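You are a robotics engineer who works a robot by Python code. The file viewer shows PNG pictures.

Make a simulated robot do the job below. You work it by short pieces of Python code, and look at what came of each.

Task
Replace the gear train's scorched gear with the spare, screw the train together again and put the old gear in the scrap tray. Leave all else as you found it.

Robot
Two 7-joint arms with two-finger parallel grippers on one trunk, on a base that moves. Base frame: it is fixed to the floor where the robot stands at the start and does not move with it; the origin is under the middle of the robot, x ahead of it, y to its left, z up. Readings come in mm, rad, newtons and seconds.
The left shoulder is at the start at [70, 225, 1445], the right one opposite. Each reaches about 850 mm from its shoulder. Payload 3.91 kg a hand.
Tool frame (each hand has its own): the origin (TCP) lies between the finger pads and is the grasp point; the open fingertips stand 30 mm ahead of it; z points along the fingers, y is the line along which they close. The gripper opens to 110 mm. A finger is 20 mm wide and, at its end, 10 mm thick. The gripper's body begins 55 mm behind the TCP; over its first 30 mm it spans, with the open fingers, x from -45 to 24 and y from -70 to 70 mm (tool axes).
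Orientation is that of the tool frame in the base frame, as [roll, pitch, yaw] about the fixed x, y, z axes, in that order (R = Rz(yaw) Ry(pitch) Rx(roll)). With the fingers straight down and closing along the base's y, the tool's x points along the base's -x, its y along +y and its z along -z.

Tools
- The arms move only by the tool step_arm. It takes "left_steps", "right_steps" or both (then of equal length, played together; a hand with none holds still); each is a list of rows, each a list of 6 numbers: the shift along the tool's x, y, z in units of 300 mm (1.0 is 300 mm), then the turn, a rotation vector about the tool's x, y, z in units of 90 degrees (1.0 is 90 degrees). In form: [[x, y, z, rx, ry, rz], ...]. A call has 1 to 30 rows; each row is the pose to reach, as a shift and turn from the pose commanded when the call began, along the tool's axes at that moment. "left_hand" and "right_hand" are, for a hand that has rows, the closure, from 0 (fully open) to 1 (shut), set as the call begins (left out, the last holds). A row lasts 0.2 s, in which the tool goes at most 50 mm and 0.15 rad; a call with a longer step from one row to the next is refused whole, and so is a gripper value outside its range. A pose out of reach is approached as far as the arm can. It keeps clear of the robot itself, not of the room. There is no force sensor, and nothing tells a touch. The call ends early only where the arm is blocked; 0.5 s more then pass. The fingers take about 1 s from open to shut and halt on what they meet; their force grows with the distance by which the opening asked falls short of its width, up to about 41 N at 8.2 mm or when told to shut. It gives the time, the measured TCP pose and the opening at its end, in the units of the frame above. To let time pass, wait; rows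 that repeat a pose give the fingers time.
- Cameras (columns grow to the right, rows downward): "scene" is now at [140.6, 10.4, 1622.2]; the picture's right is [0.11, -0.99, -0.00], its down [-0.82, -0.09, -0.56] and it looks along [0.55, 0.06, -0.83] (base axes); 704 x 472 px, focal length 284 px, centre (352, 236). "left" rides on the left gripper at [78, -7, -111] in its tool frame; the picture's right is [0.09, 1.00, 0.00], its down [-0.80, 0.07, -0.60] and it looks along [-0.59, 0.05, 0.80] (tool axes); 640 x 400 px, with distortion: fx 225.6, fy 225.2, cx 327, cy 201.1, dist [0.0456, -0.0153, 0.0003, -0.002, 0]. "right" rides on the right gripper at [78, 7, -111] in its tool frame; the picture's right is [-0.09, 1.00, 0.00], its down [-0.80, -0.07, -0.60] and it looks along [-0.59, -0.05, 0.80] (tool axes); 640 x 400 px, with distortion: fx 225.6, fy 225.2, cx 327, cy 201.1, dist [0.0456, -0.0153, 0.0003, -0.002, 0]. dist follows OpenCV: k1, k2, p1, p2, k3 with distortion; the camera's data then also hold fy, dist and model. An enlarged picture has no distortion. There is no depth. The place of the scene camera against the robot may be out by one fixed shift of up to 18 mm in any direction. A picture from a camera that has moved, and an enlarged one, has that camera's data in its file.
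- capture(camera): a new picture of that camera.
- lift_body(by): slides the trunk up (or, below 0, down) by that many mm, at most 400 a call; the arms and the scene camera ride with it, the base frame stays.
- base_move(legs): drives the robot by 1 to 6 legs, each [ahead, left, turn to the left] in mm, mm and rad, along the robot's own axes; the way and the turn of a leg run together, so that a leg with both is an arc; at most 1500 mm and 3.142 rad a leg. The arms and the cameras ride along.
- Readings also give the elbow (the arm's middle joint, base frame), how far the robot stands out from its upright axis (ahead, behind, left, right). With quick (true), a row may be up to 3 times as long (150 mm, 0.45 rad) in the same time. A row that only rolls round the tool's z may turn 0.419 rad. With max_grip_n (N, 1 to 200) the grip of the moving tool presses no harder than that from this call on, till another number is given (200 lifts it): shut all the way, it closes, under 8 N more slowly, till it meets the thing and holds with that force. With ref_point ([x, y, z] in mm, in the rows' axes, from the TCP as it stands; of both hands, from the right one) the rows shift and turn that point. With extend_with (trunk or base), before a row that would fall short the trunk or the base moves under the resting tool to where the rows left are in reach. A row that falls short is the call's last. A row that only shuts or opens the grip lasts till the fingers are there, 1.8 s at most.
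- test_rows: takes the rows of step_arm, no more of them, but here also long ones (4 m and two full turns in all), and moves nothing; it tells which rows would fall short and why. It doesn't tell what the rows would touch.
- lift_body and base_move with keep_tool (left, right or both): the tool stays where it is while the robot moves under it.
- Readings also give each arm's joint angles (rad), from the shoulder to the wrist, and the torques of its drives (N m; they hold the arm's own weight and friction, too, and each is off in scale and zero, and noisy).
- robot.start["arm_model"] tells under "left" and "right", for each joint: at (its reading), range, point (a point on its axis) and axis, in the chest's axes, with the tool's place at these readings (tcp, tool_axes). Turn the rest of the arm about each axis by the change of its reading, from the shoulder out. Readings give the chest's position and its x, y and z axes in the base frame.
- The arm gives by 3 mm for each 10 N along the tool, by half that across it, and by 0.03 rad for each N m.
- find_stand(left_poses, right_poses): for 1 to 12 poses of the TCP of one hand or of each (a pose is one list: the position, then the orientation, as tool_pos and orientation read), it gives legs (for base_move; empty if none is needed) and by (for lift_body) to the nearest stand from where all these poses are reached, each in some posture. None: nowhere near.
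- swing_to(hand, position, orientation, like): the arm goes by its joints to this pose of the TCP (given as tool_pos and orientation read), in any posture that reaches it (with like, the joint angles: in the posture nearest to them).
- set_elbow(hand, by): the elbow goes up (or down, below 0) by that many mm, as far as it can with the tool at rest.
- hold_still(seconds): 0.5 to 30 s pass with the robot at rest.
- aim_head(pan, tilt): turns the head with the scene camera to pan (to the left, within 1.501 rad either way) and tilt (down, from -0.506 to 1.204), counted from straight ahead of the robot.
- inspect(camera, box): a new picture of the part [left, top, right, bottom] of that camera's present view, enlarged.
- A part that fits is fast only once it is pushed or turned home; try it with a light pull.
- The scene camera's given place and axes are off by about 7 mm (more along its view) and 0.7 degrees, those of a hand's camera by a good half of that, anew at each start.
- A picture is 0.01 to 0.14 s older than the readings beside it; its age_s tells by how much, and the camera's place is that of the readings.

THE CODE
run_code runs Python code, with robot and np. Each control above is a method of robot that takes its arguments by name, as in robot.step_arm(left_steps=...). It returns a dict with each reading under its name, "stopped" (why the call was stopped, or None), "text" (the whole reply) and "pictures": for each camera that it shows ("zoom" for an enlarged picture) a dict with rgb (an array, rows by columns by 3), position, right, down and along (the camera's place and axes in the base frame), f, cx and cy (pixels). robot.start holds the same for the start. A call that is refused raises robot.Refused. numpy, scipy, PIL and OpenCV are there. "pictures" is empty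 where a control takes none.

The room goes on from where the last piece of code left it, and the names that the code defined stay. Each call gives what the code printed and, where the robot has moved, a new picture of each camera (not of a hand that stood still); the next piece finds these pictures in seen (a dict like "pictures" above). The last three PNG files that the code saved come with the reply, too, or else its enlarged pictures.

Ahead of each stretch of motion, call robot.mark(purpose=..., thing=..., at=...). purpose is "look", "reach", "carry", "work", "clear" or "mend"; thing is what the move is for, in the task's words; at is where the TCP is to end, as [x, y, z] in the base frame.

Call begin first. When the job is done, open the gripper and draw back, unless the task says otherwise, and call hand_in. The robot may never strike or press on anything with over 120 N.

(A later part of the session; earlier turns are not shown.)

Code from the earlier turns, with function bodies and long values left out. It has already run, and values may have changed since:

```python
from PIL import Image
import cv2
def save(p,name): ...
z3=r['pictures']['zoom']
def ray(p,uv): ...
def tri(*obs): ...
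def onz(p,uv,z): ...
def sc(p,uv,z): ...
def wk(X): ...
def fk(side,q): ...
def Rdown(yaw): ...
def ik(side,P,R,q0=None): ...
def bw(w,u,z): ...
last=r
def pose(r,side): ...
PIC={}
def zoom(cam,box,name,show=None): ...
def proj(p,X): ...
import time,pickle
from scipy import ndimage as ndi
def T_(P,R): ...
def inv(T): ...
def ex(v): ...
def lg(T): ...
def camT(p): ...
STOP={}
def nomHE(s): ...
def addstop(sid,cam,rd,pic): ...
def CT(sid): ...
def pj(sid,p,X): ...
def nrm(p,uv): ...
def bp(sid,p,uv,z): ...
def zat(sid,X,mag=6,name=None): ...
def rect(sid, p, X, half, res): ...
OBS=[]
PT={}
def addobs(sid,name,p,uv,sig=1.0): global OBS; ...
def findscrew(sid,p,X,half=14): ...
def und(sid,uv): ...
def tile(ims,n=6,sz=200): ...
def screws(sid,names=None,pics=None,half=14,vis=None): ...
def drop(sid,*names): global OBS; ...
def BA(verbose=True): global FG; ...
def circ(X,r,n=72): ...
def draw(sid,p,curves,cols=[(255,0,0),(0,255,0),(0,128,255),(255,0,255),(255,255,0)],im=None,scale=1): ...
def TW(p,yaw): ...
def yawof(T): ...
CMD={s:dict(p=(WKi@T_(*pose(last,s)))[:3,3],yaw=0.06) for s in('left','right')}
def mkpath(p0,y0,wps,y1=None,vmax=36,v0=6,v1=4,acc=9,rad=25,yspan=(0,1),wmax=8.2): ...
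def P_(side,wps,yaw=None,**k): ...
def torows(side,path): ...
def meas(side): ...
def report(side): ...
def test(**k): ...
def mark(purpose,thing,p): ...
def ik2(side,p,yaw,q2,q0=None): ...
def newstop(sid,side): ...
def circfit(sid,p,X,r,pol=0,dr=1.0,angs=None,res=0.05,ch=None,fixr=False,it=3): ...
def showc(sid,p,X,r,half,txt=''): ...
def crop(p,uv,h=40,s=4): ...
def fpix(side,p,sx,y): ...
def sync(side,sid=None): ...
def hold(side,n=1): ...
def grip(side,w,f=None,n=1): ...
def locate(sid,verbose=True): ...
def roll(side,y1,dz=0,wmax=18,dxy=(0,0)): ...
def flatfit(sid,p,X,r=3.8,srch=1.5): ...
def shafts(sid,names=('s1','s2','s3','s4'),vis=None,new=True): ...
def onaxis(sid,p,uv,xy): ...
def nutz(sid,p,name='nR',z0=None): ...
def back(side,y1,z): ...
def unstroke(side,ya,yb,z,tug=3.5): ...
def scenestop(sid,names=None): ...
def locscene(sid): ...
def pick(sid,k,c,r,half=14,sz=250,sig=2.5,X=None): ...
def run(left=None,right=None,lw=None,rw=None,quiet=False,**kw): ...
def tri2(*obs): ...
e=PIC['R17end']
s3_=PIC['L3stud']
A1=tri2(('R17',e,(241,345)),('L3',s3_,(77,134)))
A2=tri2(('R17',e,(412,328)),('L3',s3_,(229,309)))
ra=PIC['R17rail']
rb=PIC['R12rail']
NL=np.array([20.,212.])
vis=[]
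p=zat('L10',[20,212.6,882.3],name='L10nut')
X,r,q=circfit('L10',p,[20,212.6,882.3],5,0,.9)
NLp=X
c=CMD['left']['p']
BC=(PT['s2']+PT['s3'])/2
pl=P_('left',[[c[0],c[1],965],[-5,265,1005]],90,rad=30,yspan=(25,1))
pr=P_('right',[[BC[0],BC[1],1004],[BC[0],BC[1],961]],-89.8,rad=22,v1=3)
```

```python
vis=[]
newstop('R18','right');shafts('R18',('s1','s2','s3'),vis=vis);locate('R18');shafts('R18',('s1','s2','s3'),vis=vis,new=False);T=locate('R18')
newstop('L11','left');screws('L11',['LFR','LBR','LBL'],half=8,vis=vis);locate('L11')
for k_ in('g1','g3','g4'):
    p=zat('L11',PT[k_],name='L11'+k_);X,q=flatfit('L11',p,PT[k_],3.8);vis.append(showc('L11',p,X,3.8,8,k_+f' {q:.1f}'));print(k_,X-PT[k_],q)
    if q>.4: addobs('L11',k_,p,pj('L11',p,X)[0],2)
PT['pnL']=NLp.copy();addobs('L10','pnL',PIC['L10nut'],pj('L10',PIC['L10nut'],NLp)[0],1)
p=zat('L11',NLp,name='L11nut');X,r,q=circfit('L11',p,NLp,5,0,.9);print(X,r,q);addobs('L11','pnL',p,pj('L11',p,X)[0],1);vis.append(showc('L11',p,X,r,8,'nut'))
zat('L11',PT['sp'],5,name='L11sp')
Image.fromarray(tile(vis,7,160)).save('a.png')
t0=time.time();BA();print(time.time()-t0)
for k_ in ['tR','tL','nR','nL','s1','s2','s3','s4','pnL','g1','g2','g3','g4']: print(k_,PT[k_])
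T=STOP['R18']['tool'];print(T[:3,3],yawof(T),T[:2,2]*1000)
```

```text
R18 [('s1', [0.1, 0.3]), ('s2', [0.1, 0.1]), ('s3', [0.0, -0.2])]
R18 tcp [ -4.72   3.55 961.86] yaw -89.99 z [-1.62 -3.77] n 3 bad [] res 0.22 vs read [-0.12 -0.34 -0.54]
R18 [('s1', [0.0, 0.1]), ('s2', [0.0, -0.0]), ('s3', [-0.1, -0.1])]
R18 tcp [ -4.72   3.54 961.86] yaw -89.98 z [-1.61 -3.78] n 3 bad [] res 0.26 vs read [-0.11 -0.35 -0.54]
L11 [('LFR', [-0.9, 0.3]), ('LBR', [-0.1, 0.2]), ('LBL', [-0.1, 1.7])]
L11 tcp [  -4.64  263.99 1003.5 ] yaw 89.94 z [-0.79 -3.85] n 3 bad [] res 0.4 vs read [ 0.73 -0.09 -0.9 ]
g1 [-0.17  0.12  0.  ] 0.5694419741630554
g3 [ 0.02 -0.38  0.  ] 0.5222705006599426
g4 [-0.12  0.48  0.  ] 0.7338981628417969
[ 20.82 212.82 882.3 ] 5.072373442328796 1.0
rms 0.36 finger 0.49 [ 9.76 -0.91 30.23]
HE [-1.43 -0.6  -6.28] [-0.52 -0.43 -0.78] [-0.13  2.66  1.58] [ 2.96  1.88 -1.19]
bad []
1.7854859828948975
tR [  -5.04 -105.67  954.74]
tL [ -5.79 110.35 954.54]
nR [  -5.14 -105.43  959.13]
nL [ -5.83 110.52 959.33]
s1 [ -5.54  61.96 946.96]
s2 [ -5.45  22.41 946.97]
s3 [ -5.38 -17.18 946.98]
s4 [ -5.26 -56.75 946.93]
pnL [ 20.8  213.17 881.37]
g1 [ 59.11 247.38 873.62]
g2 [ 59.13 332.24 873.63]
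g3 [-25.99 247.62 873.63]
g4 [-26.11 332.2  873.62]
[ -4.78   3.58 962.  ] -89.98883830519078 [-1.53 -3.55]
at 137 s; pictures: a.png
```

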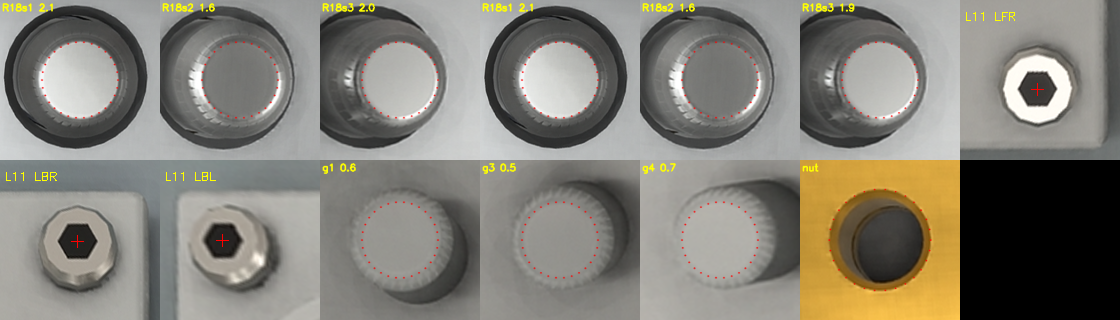

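```python
run(right=hold('right'),rw=0)
newstop('R19','right');shafts('R19',('s1','s2','s3'));locate('R19',False);shafts('R19',('s1','s2','s3'),new=False);T=locate('R19')
def holes(sid,T,H=None,vis=None):
    out={}
    for k_ in('s1','s2','s3'):
        X0=np.r_[PT[k_][:2],942.] if H is None else (T@np.r_[H[k_],1])[:3]
        p=zat(sid,X0,name=sid+'h'+k_);X,r,q=circfit(sid,p,X0,7.2,-1,.8);out[k_]=(inv(T)@np.r_[X,1])[:3];print(k_,X,round(r,2),round(q,2),out[k_])
        if vis is not None: vis.append(showc(sid,p,X,r,16,k_))
    return out
vis=[];HB=holes('R19',T,vis=vis);TB0=T.copy()
RB=np.array([137.,-289.])
mark("carry","bridge, to its rests",[RB[0],RB[1],903])
c=CMD['right']['p']
run(right=P_('right',[[c[0],c[1],c[2]+36]],vmax=9,v0=3,v1=6,acc=3))
newstop('R20','right');screws('R20',['TFR','TBR','TFL','TBL','RBL'],half=8);T=locate('R20');H2=holes('R20',T,HB,vis)
Image.fromarray(tile(vis,6,180)).save('a.png')
```

```text
right cmd [ -5.32   2.6  961.  ] -89.8 meas-cmd [0.92 0.92 1.9 ] dyaw -0.22 zaxis mrad [-3.59 -5.  ] w 27.2 
   q [ 0.11 -0.07 -0.68  1.51  0.2  -1.64  2.06] tq [ 8.5  -6.81  0.53  7.85 -0.09  0.14 -0.03]
R19 [('s1', [0.5, 0.4]), ('s2', [0.4, 0.2]), ('s3', [0.3, 0.0])]
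R19 [('s1', [0.1, 0.1]), ('s2', [0.0, 0.0]), ('s3', [-0.0, -0.1])]
R19 tcp [ -4.84   3.11 962.57] yaw -89.97 z [-3.68 -4.77] n 3 bad [] res 0.27 vs read [-0.44 -0.41 -0.33]
s1 [ -5.13  61.76 942.  ] 7.41 1.0 [58.74 -0.18 20.29]
s2 [ -5.07  21.94 942.  ] 7.41 0.99 [18.92 -0.15 20.48]
s3 [ -5.02 -17.88 942.  ] 7.42 0.9 [-20.9   -0.11  20.67]
right cmd [ -5.32   2.6  997.  ] -89.8 meas-cmd [1.03 0.57 1.  ] dyaw -0.22 zaxis mrad [-3.59 -5.  ] w 27.2 
   q [ 0.13 -0.06 -0.7   1.59  0.21 -1.74  2.06] tq [ 9.97 -7.68  0.34  8.22 -0.06 -0.18 -0.03]
R20 [('TFR', [-0.6, -1.1])]
R20 tcp [ -4.01   3.53 997.65] yaw -90.0 z [-2.84 -3.54] n 1 bad [] res 0.34 vs read [ 0.28  0.35 -0.35]
s1 [ -4.24  62.2  977.15] 7.41 1.0 [58.75 -0.16 20.29]
s2 [ -4.2  22.4 977.1] 7.41 1.0 [18.95 -0.12 20.48]
s3 [ -4.17 -17.47 977.05] 7.41 1.0 [-20.92  -0.1   20.67]
at 140 s; pictures: scene, right, a.png
```

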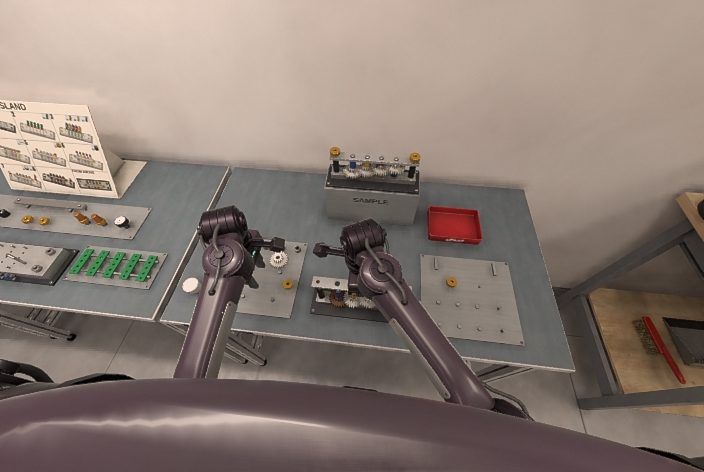

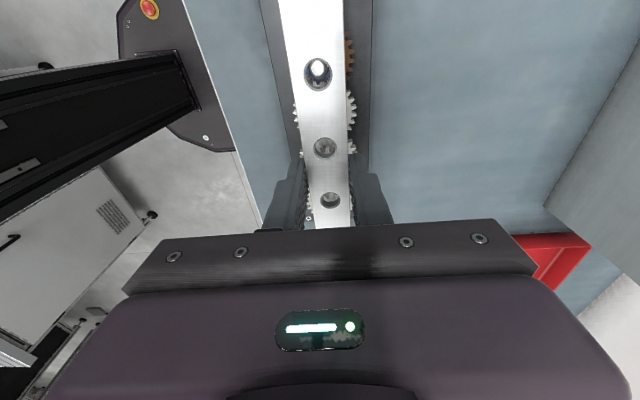

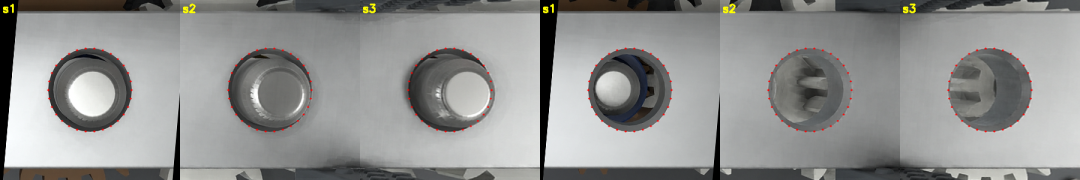

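```python
sync('right','R20');c=CMD['right']['p']
run(right=P_('right',[[RB[0],RB[1]+1,c[2]],[RB[0],RB[1]+1,912]],rad=50,v0=8,v1=4))
newstop('R21','right');screws('R21',['RBL','TBR','RFL'],half=8);T=locate('R21');H3=holes('R21',T,HB)
scenestop('S3');screws('S3',['TFR','TFL','TBL','TBR','RFL','LFR','LBR'],half=8);locscene('S3')
p=zat('S3',[-5,2,910],name='S3train');save(p,'a.png')
save(zat('S3',[137,-289,880],4),'b.png')
```

```text
right cmd [ 137. -288.  912.] -89.8 meas-cmd [-0.18  0.15 -1.7 ] dyaw -0.22 zaxis mrad [-2.59  1.  ] w 27.2 
   q [ 0.36  0.04  0.08  1.08 -0.07 -1.43  1.55] tq [14.32  0.41 -0.05  8.55 -0.01 -0.12  0.03]
R21 []
R21 tcp [ 136.82 -287.85  910.3 ] yaw -90.02 z [-2.59  1.  ] n 0 bad [] res None vs read [0. 0. 0.]
s1 [ 136.63 -229.11  890.07] 7.41 1.0 [58.73 -0.16 20.29]
s2 [ 136.65 -268.9   889.84] 7.4 1.0 [18.93 -0.13 20.48]
s3 [ 136.66 -308.8   889.61] 7.39 0.88 [-20.97  -0.11  20.67]
S3 [('TFR', [-0.5, 0.3]), ('TFL', [-0.5, 0.4]), ('TBL', [0.1, 0.9]), ('TBR', [-0.3, 0.3]), ('RFL', [-0.5, 0.2]), ('LFR', [-0.5, 0.5]), ('LBR', [-0.8, 0.5])]
S3 res [0.1 0.3 0.3 0.1 1.4 2.2 0.2 0.4 0.2 0.2 0.1 0.  0.1 1.1]
at 144 s; pictures: scene, right, a.png, b.png
```

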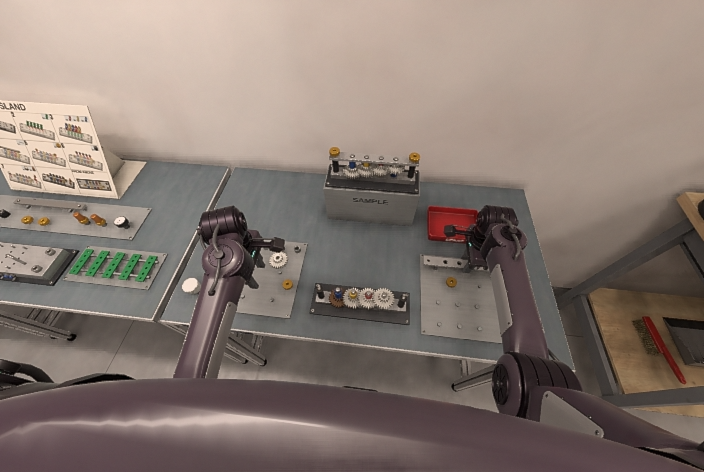

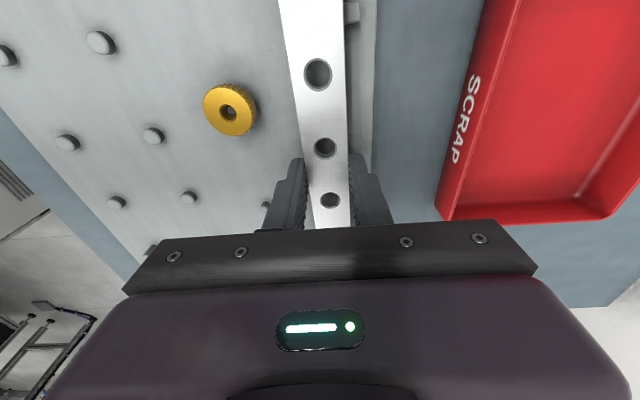

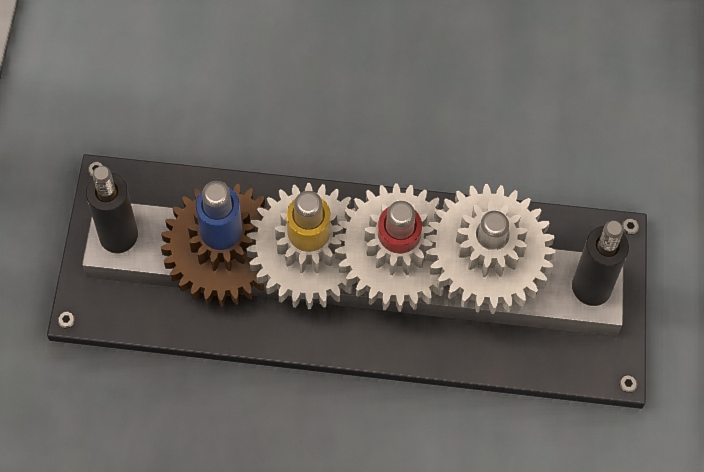

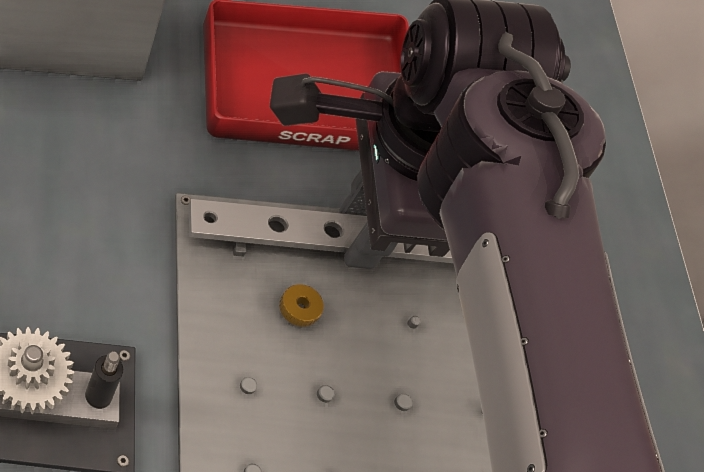

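```python
drop('S3','TBL')
vis=[];shafts('R21',('p2','p4','p5','p6'),vis=vis);locate('R21',False);shafts('R21',('p2','p4','p5','p6'),vis=vis,new=False);T=locate('R21')
sync('right','R21');c=CMD['right']['p']
run(right=P_('right',[[c[0],c[1],902.3]],vmax=4,v0=4,v1=2,acc=3))
newstop('R22','right');shafts('R22',('p2','p4','p5','p6'));locate('R22',False);shafts('R22',('p2','p4','p5','p6'),new=False);T=locate('R22')
Image.fromarray(tile(vis,8,120)).save('a.png')
# gear model
def gearcurve(X,N,ra,rf,ph,tw=.42):
    pts=[]
    for i in range(N):
        a=np.radians(ph+360*i/N);s=2*np.pi/N
        for da,r_ in((-.36*s,rf),(-.25*s,(ra+rf)/2),(-.1*s,ra),(.1*s,ra),(.25*s,(ra+rf)/2),(.36*s,rf)): pts.append([X[0]+r_*np.cos(a+da),X[1]+r_*np.sin(a+da),X[2]])
    return np.array(pts+pts[:1])
p=PIC['L11sp'];im,f=rect('L11',p,[98,262,886],36,.12);Image.fromarray(im).save('b.png')
```

```text
R21 [('p4', [-0.3, 1.4])]
R21 [('p4', [0.0, 0.0])]
R21 tcp [ 136.98 -289.1   910.16] yaw -89.97 z [-2.23  0.51] n 1 bad [] res 0.14 vs read [ 0.16 -1.25 -0.14]
right cmd [ 136.98 -289.1   902.3 ] -89.8 meas-cmd [-0.73  1.42  2.  ] dyaw -0.22 zaxis mrad [-1.59  1.  ] w 27.2 
   q [ 0.36  0.04  0.08  1.06 -0.07 -1.41  1.54] tq [15.22  1.14  0.01  8.23 -0.02  0.01 -0.01]
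R22 [('p4', [-0.2, 1.3])]
R22 [('p4', [-0.0, 0.1])]
R22 tcp [ 136.38 -288.94  904.17] yaw -89.97 z [-1.29  0.57] n 1 bad [] res 0.13 vs read [ 0.13 -1.25 -0.13]
at 145 s; pictures: scene, right, a.png, b.png
```

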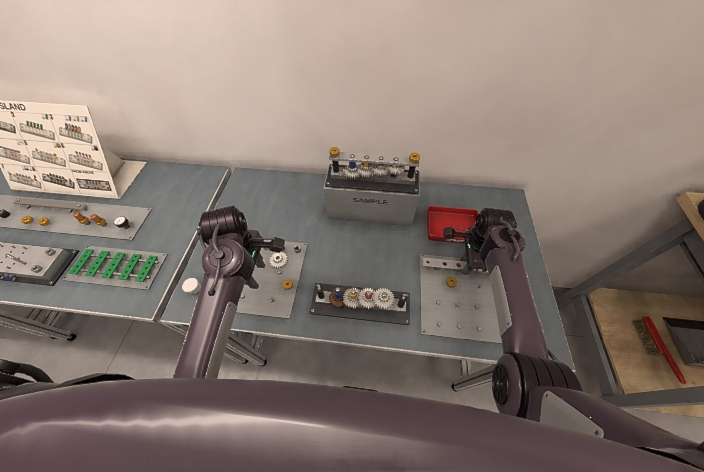

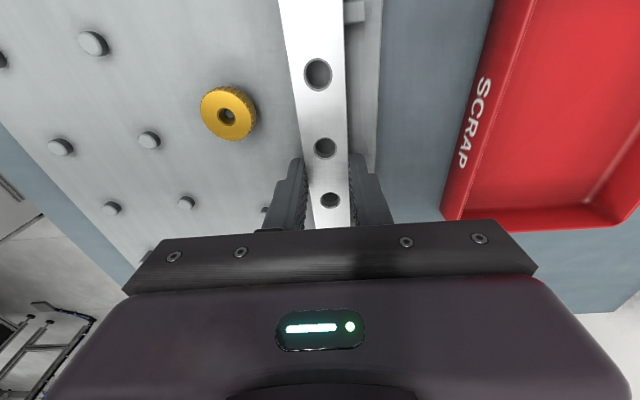

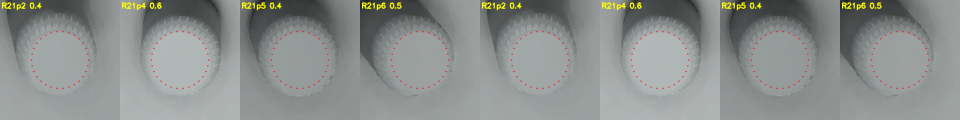

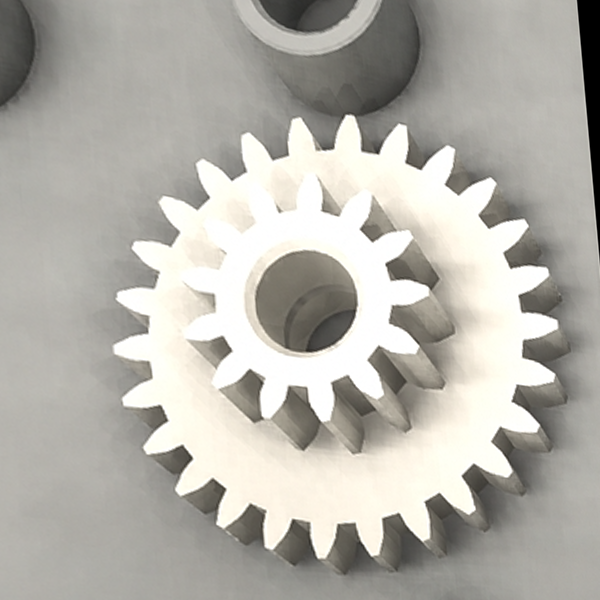

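```python
PROF={13:[(10.5,1.35),(12,1.45),(13,1.3),(14,.95),(15,.45)],26:[(23.5,1.65),(24.7,1.6),(26,1.35),(27,1.0),(28,.55)]}
def outline(N,sub=3):
    pr=np.array(PROF[N]);t=np.linspace(0,len(pr)-1,(len(pr)-1)*sub+1);r_=np.interp(t,range(len(pr)),pr[:,0]);h=np.interp(t,range(len(pr)),pr[:,1])
    one=np.vstack([np.c_[np.sqrt(r_**2-h**2),-h],[[pr[-1,0],0]],np.c_[np.sqrt(r_**2-h**2),h][::-1]])
    a=np.pi/N;one=np.vstack([one,[[pr[0,0]*np.cos(a*s),pr[0,0]*np.sin(a*s)] for s in(.75,1,1.25)]])
    pts=np.vstack([one@np.array([[np.cos(b),np.sin(b)],[-np.sin(b),np.cos(b)]]) for b in np.arange(N)*2*a])
    tg=np.roll(pts,-1,0)-np.roll(pts,1,0);nr=np.c_[tg[:,1],-tg[:,0]];return pts,nr/np.linalg.norm(nr,axis=1)[:,None]
OUT={N:outline(N) for N in PROF}
def gcurve(X,N,ph,sc_=1):
    b=np.radians(ph);q=OUT[N][0]@np.array([[np.cos(b),np.sin(b)],[-np.sin(b),np.cos(b)]])*sc_+X[:2];q=np.vstack([q,q[:1]]);return np.c_[q,np.full(len(q),X[2])]
from scipy.optimize import minimize
def gearfit(sid,p,X,N,srch=1.2,arc=None,fs=False,cap=25):
    res=.08;half=PROF[N][-1][0]+srch+2;im,f=rect(sid,p,X,half,res);g=im.astype(np.float32).mean(2);n=g.shape[0]
    pts,nr=OUT[N]
    def score(v,G,d):
        b=np.radians(v[2]);Rm=np.array([[np.cos(b),np.sin(b)],[-np.sin(b),np.cos(b)]]);q=pts@Rm*(1+v[3]/100 if fs else 1);m=nr@Rm
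        if arc is not None:
            k=np.abs((np.degrees(np.arctan2(q[:,1],q[:,0]))-arc[0]+180)%360-180)<arc[1];q=q[k];m=m[k]
        q=q+v[:2];smp=lambda z:ndi.map_coordinates(G,[(n-1)/2-z[:,0]/res,(n-1)/2-z[:,1]/res],order=1)
        return -np.mean(np.tanh((smp(q-m*d)-smp(q+m*d))/cap))
    G=cv2.GaussianBlur(g,(0,0),2.5);gs=np.arange(-srch,srch+.01,.4)
    best=min(((score(np.array([a,b,c,0]),G,.4),a,b,c) for a in gs for b in gs for c in np.arange(0,360/N,360/N/14)))
    v=np.array([*best[1:],0.])
    for sg,d in((2,.3),(1,.15)):
        G=cv2.GaussianBlur(g,(0,0),sg);s=minimize(score,v,args=(G,d),method='Nelder-Mead',options=dict(initial_simplex=v+np.vstack([np.zeros(4),np.diag([.2,.2,.7,.7])]),xatol=.01,fatol=1e-4));v=s.x
    return np.array([X[0]+v[0],X[1]+v[1],X[2]]),v[2]%(360/N),(1+v[3]/100 if fs else 1),-s.fun
def showg(sid,p,X,N,ph,sc_=1,half=None,sz=400,txt=''):
    half=half or PROF[N][-1][0]+4;res=2*half/sz;im,f=rect(sid,p,X,half,res);q=gcurve(X,N,ph,sc_);n=im.shape[0]
    uv=np.c_[(n-1)/2-(q[:,1]-X[1])/res,(n-1)/2-(q[:,0]-X[0])/res];cv2.polylines(im,[np.round(uv*16).astype(np.int32)],True,(255,0,0),1,cv2.LINE_AA,4);cv2.putText(im,txt,(4,20),0,0.6,(0,0,255),2);return im
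vis=[];ob={13:[],26:[]}
for sid,X13,X26 in(('L11',(97.7,261.3,886),(98.5,261,875)),('L2',(98,261.3,886),(98,261,875))):
    for N,X0 in((13,X13),(26,X26)):
        p=PIC[sid+'sp'];X,ph,s_,q=gearfit(sid,p,np.array(X0),N,2,fs=True);print(sid,N,X,ph,s_,q);vis.append(showg(sid,p,X,N,ph,s_));ob[N].append((sid,p,pj(sid,p,X)[0]))
print(tri2(*ob[13]),tri2(*ob[26]))
Image.fromarray(tile(vis,4,320)).save('a.png')
```

```text
L11 13 [ 98.25 261.61 886.  ] 24.01670280205832 1.0068420789473946 0.7971233129501343
L11 26 [ 97.82 261.27 875.  ] 10.16474523668402 0.9992800087725484 0.9975921511650085
L2 13 [ 98.05 261.6  886.  ] 23.962668369890693 1.003446288534004 0.940467894077301
L2 26 [ 97.83 261.42 875.  ] 10.130653195298674 0.9984049350023517 0.9977644681930542
(array([ 97.96, 261.45, 886.6 ]), [0.1, 0.1]) (array([ 98.  , 261.48, 874.43]), [0.0, 0.0])
at 145 s; pictures: a.png
```

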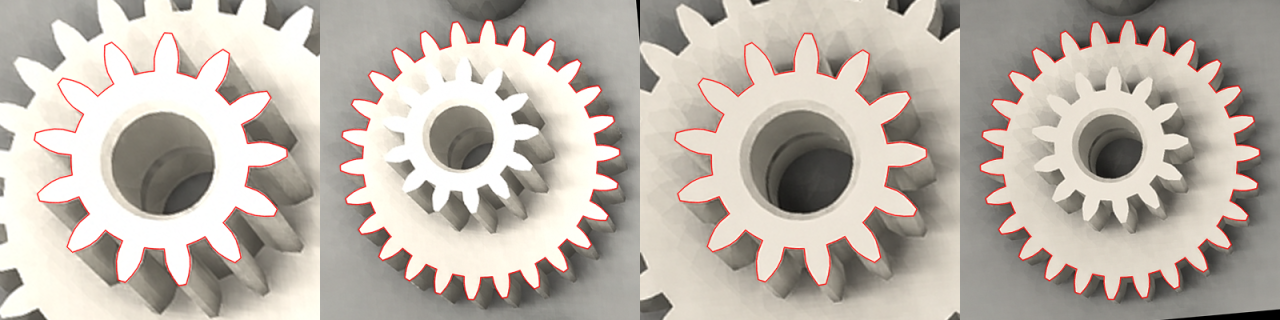

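```python
PT['sp']=np.array([97.98,261.46,886.6]);vis=[];p=PIC['S3train']
for i,zw in((4,922),(3,912),(2,902),(1,892)):
    s=PT[f's{i}'];X,ph,s_,q=gearfit('S3',p,np.r_[s[:2],zw],26,1.2,arc=(180,80));print(i,X,round(ph,2),round(q,2),onaxis('S3',p,pj('S3',p,X)[0],s));vis.append(showg('S3',p,X,26,ph))
s=PT['s4'];X,ph,s_,q=gearfit('S3',p,np.r_[s[:2],934],13,1.2);print(X,ph,q,onaxis('S3',p,pj('S3',p,X)[0],s));vis.append(showg('S3',p,X,13,ph))
Image.fromarray(tile(vis,5,250)).save('a.png')
```

```text
4 [ -5.34 -56.77 922.  ] 7.06 0.97 (np.float64(921.8137539602528), np.float64(0.031179310702038627))
3 [ -5.54 -17.24 912.  ] 7.06 0.76 (np.float64(911.5925073324266), np.float64(0.055658239224778035))
2 [ -5.61  22.35 902.  ] 7.06 0.77 (np.float64(901.5592732810615), np.float64(0.02966342409383115))
1 [ -5.5  61.9 892. ] 7.06 0.52 (np.float64(892.0648714327832), np.float64(0.07055622142941492))
[ -5.31 -56.78 934.  ] 6.997566447764877 0.7560552954673767 (np.float64(933.8854124736209), np.float64(0.0356955876295752))
at 145 s; pictures: a.png
```

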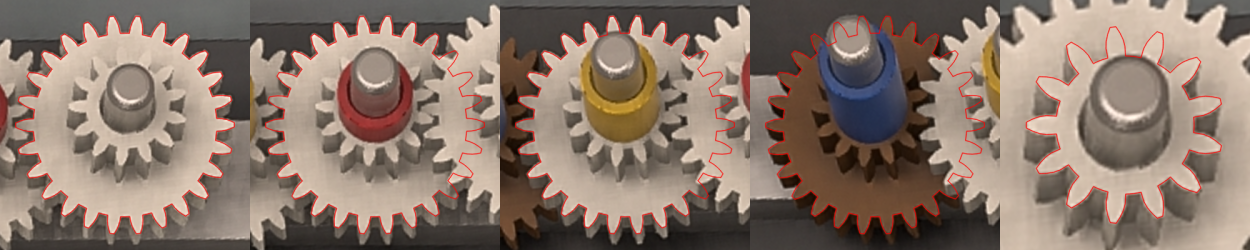

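```python
sync('left','L11');s=PT['s4']
mark("reach","fourth gear (it overlaps the others)",[s[0],s[1],954.5])
pl=P_('left',[[s[0],s[1],1003],[s[0],s[1],954.6]],90.15,rad=24,v1=3)
run(left=pl,right=hold('right'),rw=46)
def loc(sid,side,scr=(),fl=(),vis=None):
    newstop(sid,side)
    if scr: screws(sid,scr,half=8,vis=vis);locate(sid,False)
    if fl: shafts(sid,fl);locate(sid,False);shafts(sid,fl,new=False,vis=vis)
    return locate(sid)
import builtins,io,contextlib
def quiet(f,*a,**k):
    with contextlib.redirect_stdout(io.StringIO()): return f(*a,**k)
def loc(sid,side,scr=(),fl=(),vis=None):
    newstop(sid,side)
    if scr: quiet(screws,sid,scr,half=8,vis=vis);locate(sid,False)
    if fl: quiet(shafts,sid,fl);locate(sid,False);quiet(shafts,sid,fl,new=False,vis=vis)
    T=locate(sid);print('   used',[o[1] for o in OBS if o[0]==sid]);return T
vis=[];T=loc('L12','left',['TFR','TBR','TFL','TBL','RFL'],['s4','s3','s2'],vis)
p=zat('L12',[s[0],s[1],928],4,name='L12g');save(p,'b.png')
p=zat('L12',PT['tR'],name='L12tR');vis.append(showc('L12',p,PT['tR'],3,8,'tR'))
Image.fromarray(tile(vis,8,140)).save('a.png')
```

```text
left cmd [ -5.26 -56.75 954.6 ] 90.2 meas-cmd [-0.97 -2.55 -0.2 ] dyaw -0.3 zaxis mrad [ 0.4 -1. ] w 45.8 
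   q [ 0.14 -0.1  -0.76  1.44  0.51 -1.61  1.83] tq [ 8.03 -7.47  0.22  8.1  -0.04  0.11 -0.04]
right cmd [ 136.98 -289.1   902.3 ] -89.8 meas-cmd [-1.43 -0.56  1.6 ] dyaw -0.22 zaxis mrad [-2.59  1.  ] w 46.4 
   q [ 0.36  0.04  0.08  1.06 -0.07 -1.41  1.54] tq [14.34  0.62  0.    7.73 -0.07 -0.07  0.01]
L12 tcp [ -6.65 -59.05 954.61] yaw 89.92 z [ 0.46 -0.84] n 3 bad [] res 0.29 vs read [-0.41  0.25  0.21]
   used ['TFR', 'TBR', 's4']
at 149 s; pictures: scene, right, left, b.png, a.png
```

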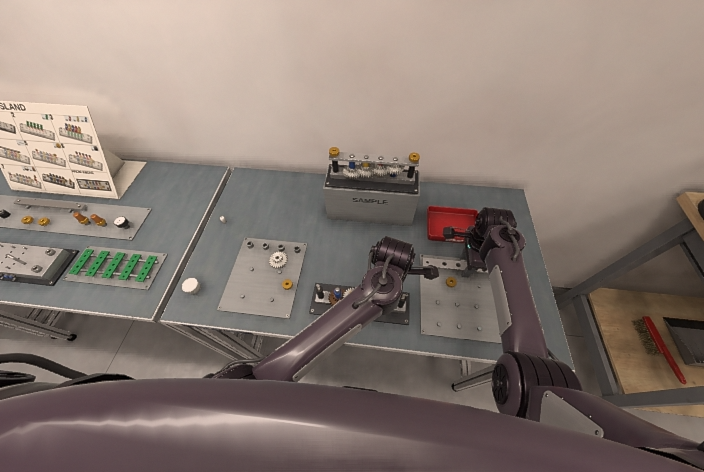

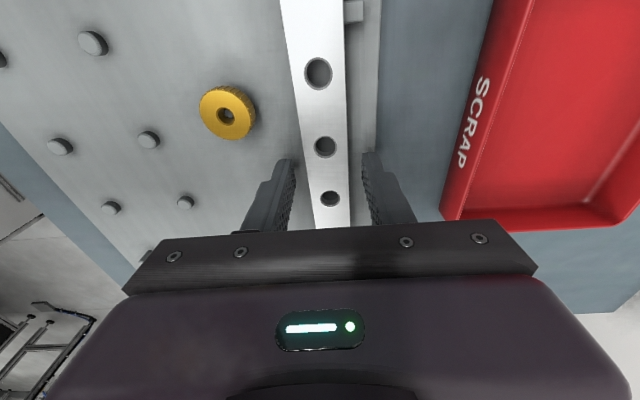

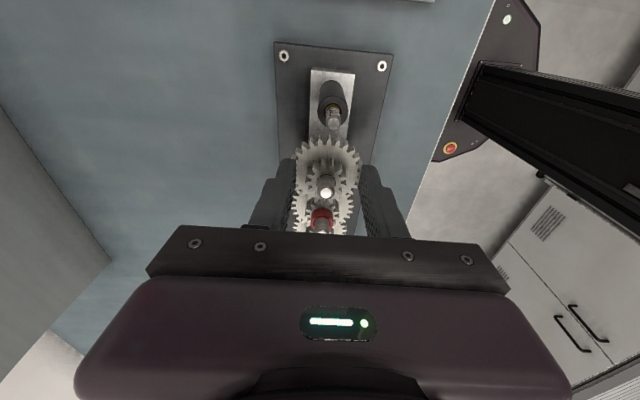

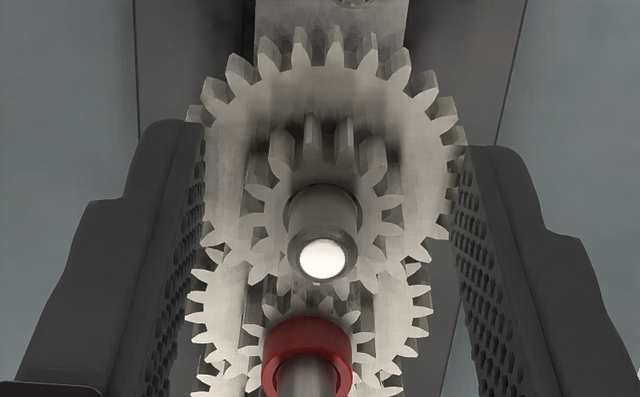

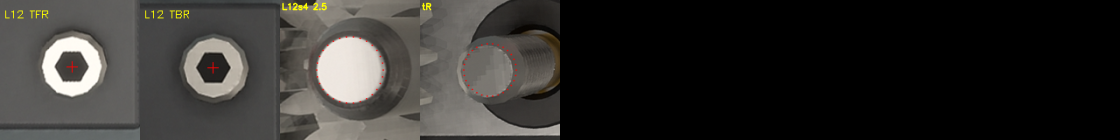

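```python
OFF={'left':np.zeros(3),'right':np.zeros(3)};MAP={'left':[],'right':[]}
def sync(side,sid=None,free=True):
    T=STOP[sid]['tool'] if sid else meas(side);raw=CMD[side]['p']-OFF[side]
    OFF[side]=T[:3,3]-raw;CMD[side]['p']=T[:3,3].copy()
    if free and sid: MAP[side].append((T[:3,3].copy(),CMD[side]['yaw'],OFF[side].copy()))
def aim(side,p,yaw=None,sig=70):
    """command that should land on p, from the offsets seen near p"""
    p=np.array(p,float)
    if not MAP[side]: return p
    yaw=CMD[side]['yaw'] if yaw is None else yaw
    d=np.array([np.hypot(np.linalg.norm(m[0]-p),(m[1]-yaw)*.7) for m in MAP[side]]);w=1/(d+25)**3;w/=w.sum()
    return p+OFF[side]-sum(wi*m[2] for wi,m in zip(w,MAP[side]))
sync('left','L12')
run(left=P_('left',[[s[0],s[1],953.8]],90.3,v0=2,v1=2),quiet=True)
run(left=hold('left'),lw=0,max_grip_n=28)
T=loc('L13','left',['TFR','TBR'],['s4'])
def gearin(sid,zt=20.,name='g',arc26=None,arc13=None,X0=None,vis=None,srch=1.2):
    """gear held in the hand: returns pose in tool frame, phase in work frame"""
    T=STOP[sid]['tool'];a=(yawof(T)+180)%360
    Xp=(T@[0,0,zt,1])[:3] if X0 is None else np.array(X0,float)
    p=zat(sid,Xp-[0,0,8],4.5,name=sid+name)
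    X2,ph2,_,q2=gearfit(sid,p,Xp-[0,0,12.1],26,srch,arc=arc26 or(a,50))
    X1,ph1,_,q1=gearfit(sid,p,Xp,13,srch,arc=arc13 or(a+180,70))
    if vis is not None: vis+=[showg(sid,p,X2,26,ph2,txt=sid),showg(sid,p,X1,13,ph1)]
    print('wheel',X2,round(ph2,2),round(q2,2),'in tool',(inv(T)@np.r_[X2,1])[:3],'| pinion',X1,round(ph1,2),round(q1,2),(inv(T)@np.r_[X1,1])[:3])
    return X2,ph2,X1,ph1
vis=[];gearin('L13',X0=[s[0],s[1],933.9],vis=vis);Image.fromarray(tile(vis,2,400)).save('a.png')
```

```text
left cmd [ -5.26 -56.75 953.8 ] 90.3 meas-cmd [-0.1   2.09  0.5 ] dyaw 0.06 zaxis mrad [-0.61  3.  ] w 28.7 
   q [ 0.13 -0.1  -0.76  1.44  0.51 -1.61  1.83] tq [ 8.46 -7.38 -0.27  8.52 -0.04 -0.01 -0.03]
L13 tcp [ -5.5  -54.43 953.79] yaw 90.4 z [-1.03  4.24] n 3 bad [] res 0.15 vs read [-0.14  0.23 -0.51]
   used ['TFR', 'TBR', 's4']
wheel [ -5.5  -56.64 921.8 ] 7.08 0.87 in tool [ 2.35 -0.02 31.98] | pinion [ -6.62 -55.6  933.9 ] 27.68 0.11 [ 1.25  1.11 19.89]
at 152 s; pictures: scene, left, a.png
```

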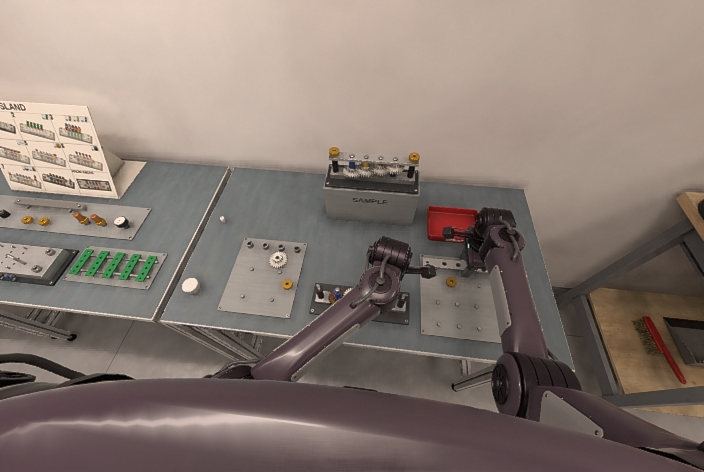

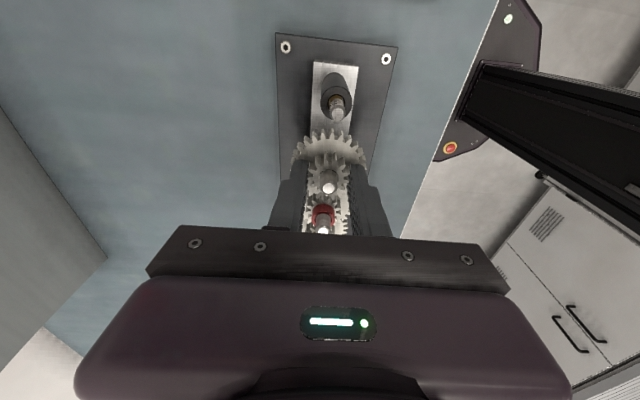

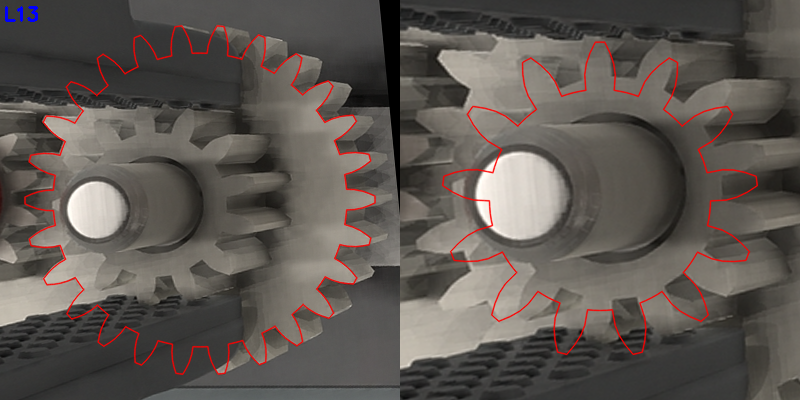

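```python
def gap(pl,pr):
    n=max(len(pl),len(pr));pl=pl+[pl[-1]]*(n-len(pl));pr=pr+[pr[-1]]*(n-len(pr))
    S=np.array([[80,0,-111,1,32],[40,0,-125,1,25],[0,0,-190,1,62],[-10,45,-80,1,45],[-10,-45,-80,1,45],[0,0,0,1,40]],float);m=1e9
    for a,b in zip(pl,pr):
        A=(TW(*a)@S[:,:4].T).T[:,:3];B=(TW(*b)@S[:,:4].T).T[:,:3]
        m=min(m,(np.linalg.norm(A[:,None]-B[None],axis=2)-S[:,4][:,None]-S[:,4][None]).min())
    return round(m)
def both(pl,pr,lead,mingap=45):
    for d in range(0,25):
        a,b=(pl,hold('right',d)+pr) if lead=='left' else (hold('left',d)+pl,pr)
        if gap(a,b)>=mingap: print('rows',len(a),len(b),'delay',d,'gap',gap(a,b));return a,b
    raise RuntimeError('no gap')
def tcpfor(X,off,yaw):
    """TCP position that puts the tool point off at X"""
    return np.array(X,float)-Rdown(np.radians(yaw))@np.array(off,float)
G={4:dict(off=np.array([2.35,0,40.]),peg='g4')}
sync('left','L13');c=CMD['left']['p'];g=PT['g4']
tgt=tcpfor([g[0],g[1],883],G[4]['off'],90.3)
pl=P_('left',[[c[0],c[1],1020],[tgt[0],tgt[1],1010],tgt],rad=[18,55],v0=3,acc=7)
sync('right','R22',False);c=CMD['right']['p'];s=PT['s3']
pr=P_('right',[[c[0],c[1],1004],[s[0],s[1],1004],[s[0],s[1],956.5]],rad=[55,24],v1=3)
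pl,pr=both(pl,pr,'left')
mark("carry","fourth gear, to a peg (right hand reaches for the red spacer)",tcpfor([g[0],g[1],866.4],G[4]['off'],90.3))
run(left=pl,right=pr);print(last['chest position'])
```

```text
rows 23 20 delay 3 gap 61
left cmd [-26.13 334.55 923.  ] 90.3 meas-cmd [ 0.01  1.33 -1.8 ] dyaw 0.23 zaxis mrad [-0.59 -0.01] w 28.7 
   q [-0.11 -0.05  0.32  1.66  0.37 -1.54  0.88] tq [ 5.9   3.75 -0.18  8.71  0.02  0.07 -0.05]
right cmd [ -5.38 -17.18 956.5 ] -89.8 meas-cmd [-1.66  0.09 -1.8 ] dyaw -0.22 zaxis mrad [-2.59 -1.  ] w 46.4 
   q [ 0.07 -0.04 -0.64  1.54  0.18 -1.62  2.03] tq [ 9.35 -7.14 -0.28  7.76 -0.05 -0.17  0.01]
[288.2, -165.7, 1445.5]
at 158 s; pictures: scene, right, left
```

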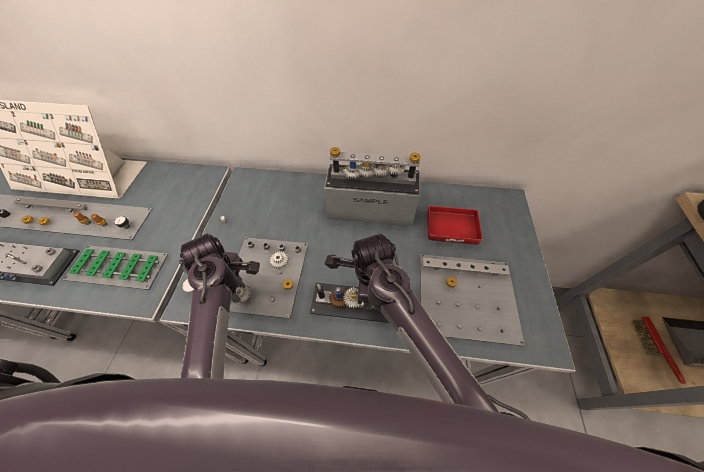

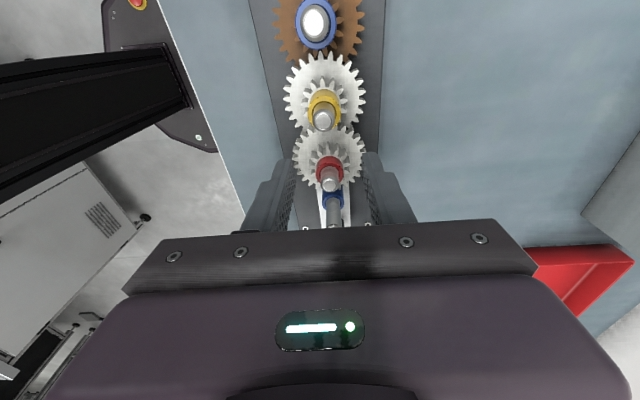

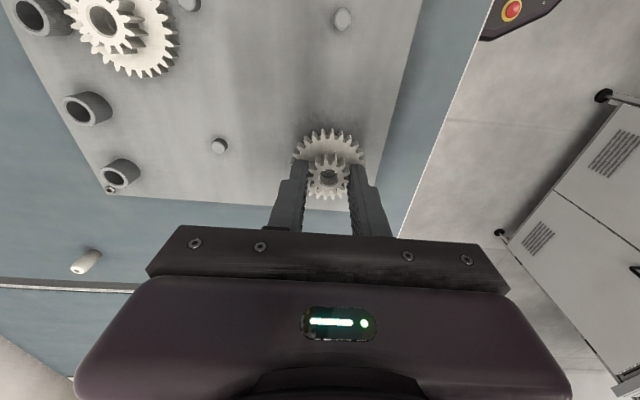

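```python
def shafts(sid,names=('s1','s2','s3','s4'),vis=None,new=True):
    out=[]
    for k in names:
        f=STOP[sid]['full'];uv=pj(sid,f,PT[k])[0]
        if not(12<uv[0]<f['rgb'].shape[1]-12 and 8<uv[1]<225): continue
        p=zat(sid,PT[k],name=sid+k) if new else PIC[sid+k];X,q=flatfit(sid,p,PT[k],srch=2.2 if new else 1.2)
        if vis is not None: vis.append(showc(sid,p,X,3.8,8,sid+k+f' {q:.1f}'))
        if q>(.5 if k[0]=='s' else .3): addobs(sid,k,p,pj(sid,p,X)[0],1.5 if q>.5 else 2.5);out.append((k,(X-PT[k])[:2].round(1).tolist()))
    print(sid,out)
vis=[];TL=loc('L14','left',['LBL'],['g3','g2'],vis);TR=loc('R23','right',[],['s1','s2','s3'],vis)
v2=[];gearin('L14',X0=(TL@[2.35,0,19.9,1])[:3],vis=v2)
s=PT['s3'];p=zat('R23',[s[0],s[1],930],name='R23red');RED=(.6,-.5,-.5)
X,r,q=circfit('R23',p,[s[0],s[1],933.7],9,0,1.2,angs=list(range(-60,60,3))+list(range(120,240,3)),ch=RED);print(X,r,q)
im=draw('R23',p,[circ(X,r),circ([X[0],X[1],923.7],r)])
Image.fromarray(tile(vis,8,140)).save('a.png');Image.fromarray(np.hstack([cv2.resize(v2[0],(397,397)),cv2.resize(v2[1],(397,397)),im])).save('b.png')
```

```text
L14 tcp [-26.08 335.97 922.04] yaw 90.43 z [0.86 0.36] n 3 bad [] res 0.65 vs read [0.03 0.09 0.84]
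   used ['LBL', 'g3', 'g2']
R23 tcp [ -6.43 -16.71 955.17] yaw -89.98 z [-2.53 -0.94] n 3 bad [] res 0.27 vs read [0.61 0.39 0.47]
   used ['s1', 's2', 's3']
wheel [-26.03 333.64 890.04] 7.11 0.86 in tool [ 2.34 -0.   32.  ] | pinion [-26.94 334.6  902.14] 0.4 0.1 [ 1.37  0.89 19.9 ]
[ -5.41 -16.67 933.7 ] 9.400534450927887 0.9861111111111112
at 158 s; pictures: a.png, b.png
```

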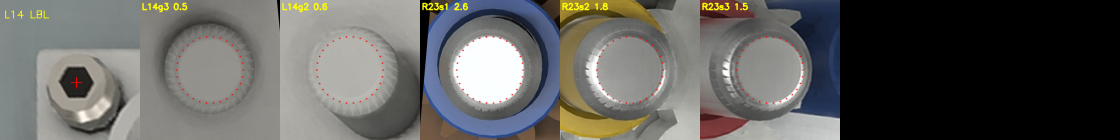

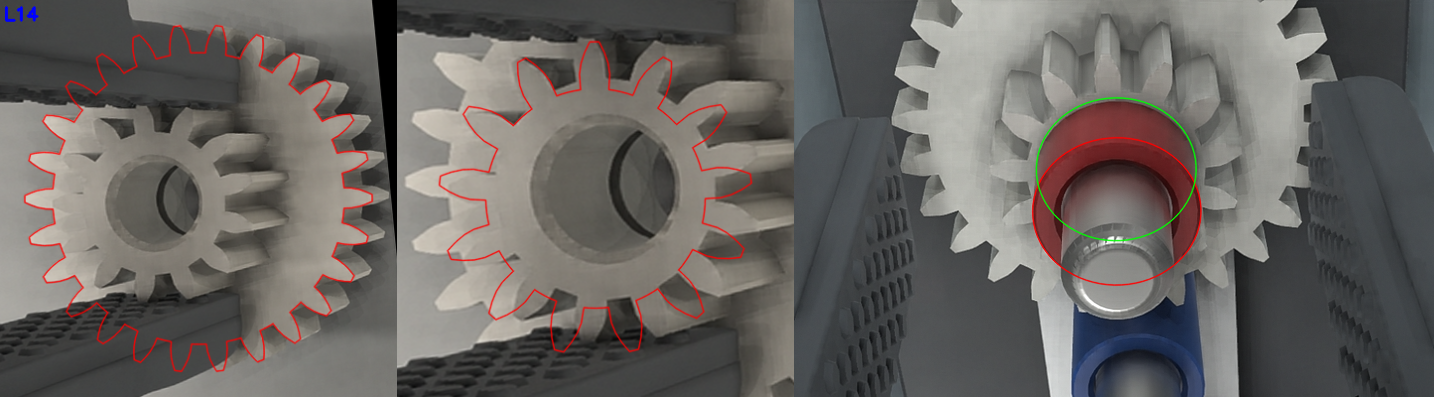

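```python
sync('left','L14');sync('right','R23');c=CMD['left']['p']
run(left=P_('left',[[c[0],c[1]-.8,c[2]-5],[c[0],c[1]-.8,905.6]],vmax=5,v0=4,v1=2.5,acc=3,rad=2))
TL=loc('L15','left',['LBL'],['g3','g2']);X2,ph,_,_=gearin('L15',X0=(TL@[2.35,0,19.9,1])[:3])
assert TL[2,3]<907.6
run(left=hold('left'),right=hold('right'),lw=46,rw=0,max_grip_n=20)
TL=loc('L16','left',['LBL'],['g3','g2']);v2=[];X2,ph,_,_=gearin('L16',X0=[g[0],g[1],886.6],vis=v2);G[4].update(X=X2,ph=ph)
TR=loc('R24','right',[],['s1','s2','s3'])
def spacerin(sid,X0,ch,name='spc',angs=None):
    T=STOP[sid]['tool'];a=yawof(T)+180;p=zat(sid,X0,name=sid+name)
    X,r,q=circfit(sid,p,X0,9.4,0,1.3,angs=angs or [a+d for d in list(range(-150,-115,2))+list(range(116,150,2))+list(range(150,210,3))+list(range(-50,50,2))],ch=ch)
    o=(inv(T)@np.r_[X,1])[:3];print('spacer',X,round(r,2),round(q,2),'in tool',o);return X,o,draw(sid,p,[circ(X,r)])
X,o,im=spacerin('R24',[s[0],s[1],933.7],RED)
Image.fromarray(np.hstack([cv2.resize(v2[0],(397,397)),im])).save('a.png')
```

```text
left cmd [-26.08 335.17 905.6 ] 90.3 meas-cmd [-0.04 -0.02  1.4 ] dyaw 0.12 zaxis mrad [-2.6   0.98] w 28.7 
   q [-0.09 -0.06  0.34  1.61  0.36 -1.49  0.87] tq [ 6.35  3.22 -0.13  8.52 -0.05  0.09 -0.05]
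L15 tcp [-26.11 335.43 907.37] yaw 90.37 z [-1.56  1.41] n 3 bad [] res 0.34 vs read [0.01 0.28 0.37]
   used ['LBL', 'g3', 'g2']
wheel [-26.13 333.12 875.36] 7.03 0.93 in tool [ 2.35 -0.02 32.  ] | pinion [-26.41 334.41 887.46] 0.15 0.09 [ 1.05  0.27 19.9 ]
left cmd [-26.08 335.17 905.6 ] 90.3 meas-cmd [ 0.19 -0.3   1.7 ] dyaw 0.12 zaxis mrad [-2.59 -1.02] w 45.6 
   q [-0.09 -0.06  0.34  1.61  0.36 -1.49  0.87] tq [ 6.49  3.07 -0.25  8.21 -0.04  0.09 -0.01]
right cmd [ -6.43 -16.71 955.17] -89.8 meas-cmd [-0.17 -0.31  0.43] dyaw -0.22 zaxis mrad [-4.59 -1.  ] w 17.6 
   q [ 0.07 -0.04 -0.64  1.54  0.18 -1.62  2.02] tq [ 9.11 -6.09 -0.07  7.78 -0.03 -0.12  0.  ]
L16 tcp [-25.86 335.02 907.15] yaw 90.35 z [-2.84 -0.94] n 3 bad [] res 0.27 vs read [ 0.03  0.15 -0.15]
   used ['LBL', 'g3', 'g2']
wheel [-25.75 332.06 874.5 ] 6.93 0.97 in tool [ 2.93 -0.19 32.65] | pinion [-25.92 332.02 886.6 ] 6.01 0.23 [ 2.98  0.02 20.55]
R24 tcp [ -6.23 -16.73 955.29] yaw -89.96 z [-4.55 -0.71] n 3 bad ['s3'] res 0.46 vs read [ 0.37  0.29 -0.31]
   used ['s1', 's2']
spacer [ -6.41 -17.27 933.7 ] 9.45 0.92 in tool [-0.52 -0.08 21.59]
at 161 s; pictures: scene, right, left, a.png
```

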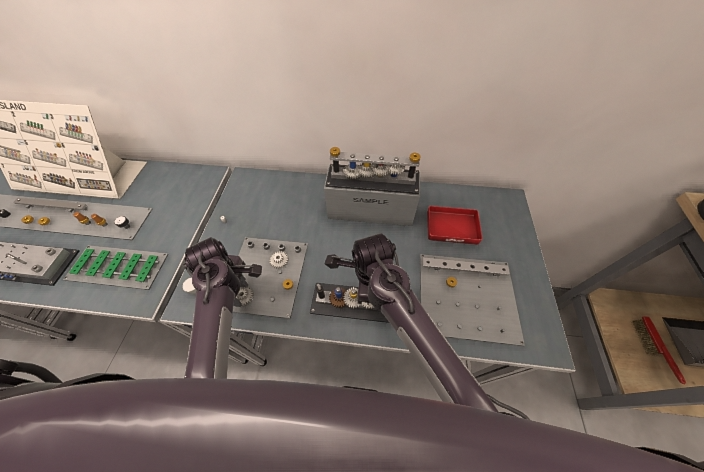

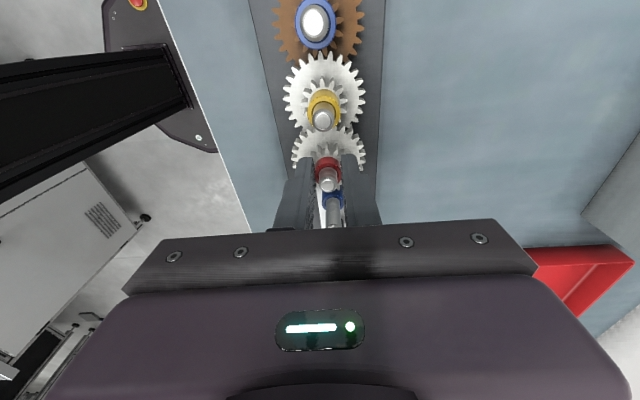

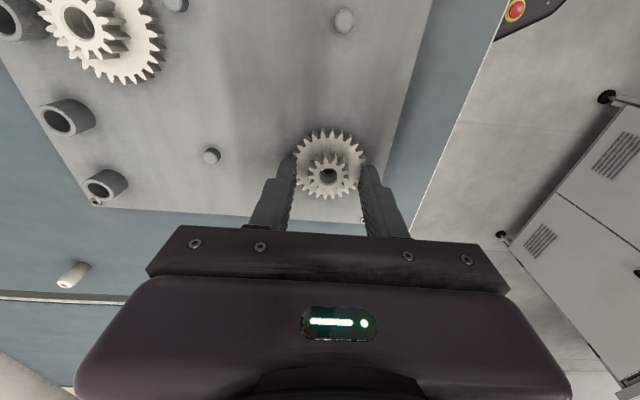

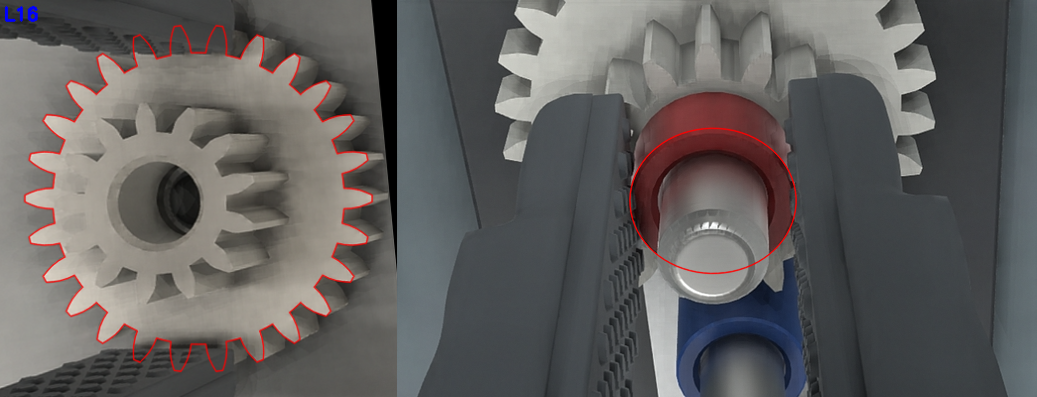

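```python
SP={'red':dict(off=np.array([-.5,-.1,31.6]),h=10,peg='p5',ch=RED)}
sync('left','L16');sync('right','R24');g=PT['p5'];c=CMD['right']['p']
tgt=tcpfor([g[0],g[1],880],SP['red']['off'],-89.8)
pr=P_('right',[[c[0],c[1],1008],[tgt[0],tgt[1],1000],tgt],rad=[16,50],v0=3,acc=7)
c=CMD['left']['p'];s=PT['s3'];t2=aim('left',[s[0],s[1],944.2]);print(t2)
pl=P_('left',[[c[0],c[1],1003],[t2[0],t2[1],1003],t2],rad=[55,24],v1=3)
pl,pr=both(pl,pr,'right')
mark("carry","red spacer, to a peg (left hand reaches for the third gear)",tcpfor([g[0],g[1],866.4],SP['red']['off'],-89.8))
run(left=pl,right=pr)
vis=[];TL=loc('L17','left',['TFR','TBR'],['s3','s4'],vis);TR=loc('R25','right',['RFL','RBL','RFR'],['p1','p2','p4','p6'],vis)
X,o,im=spacerin('R25',(TR@[-.5,-.1,21.6,1])[:3],RED);print(PT['p5'])
Image.fromarray(tile(vis,9,130)).save('a.png');Image.fromarray(im).save('b.png')
```

```text
[ -5.22 -14.88 944.79]
Traceback (most recent call last):
  File "code56", line 8, in <module>
    pl,pr=both(pl,pr,'right')
          ~~~~^^^^^^^^^^^^^^^
  File "code53", line 13, in both
    raise RuntimeError('no gap')
RuntimeError: no gap
at 161 s; pictures: none, as the robot has not moved
```

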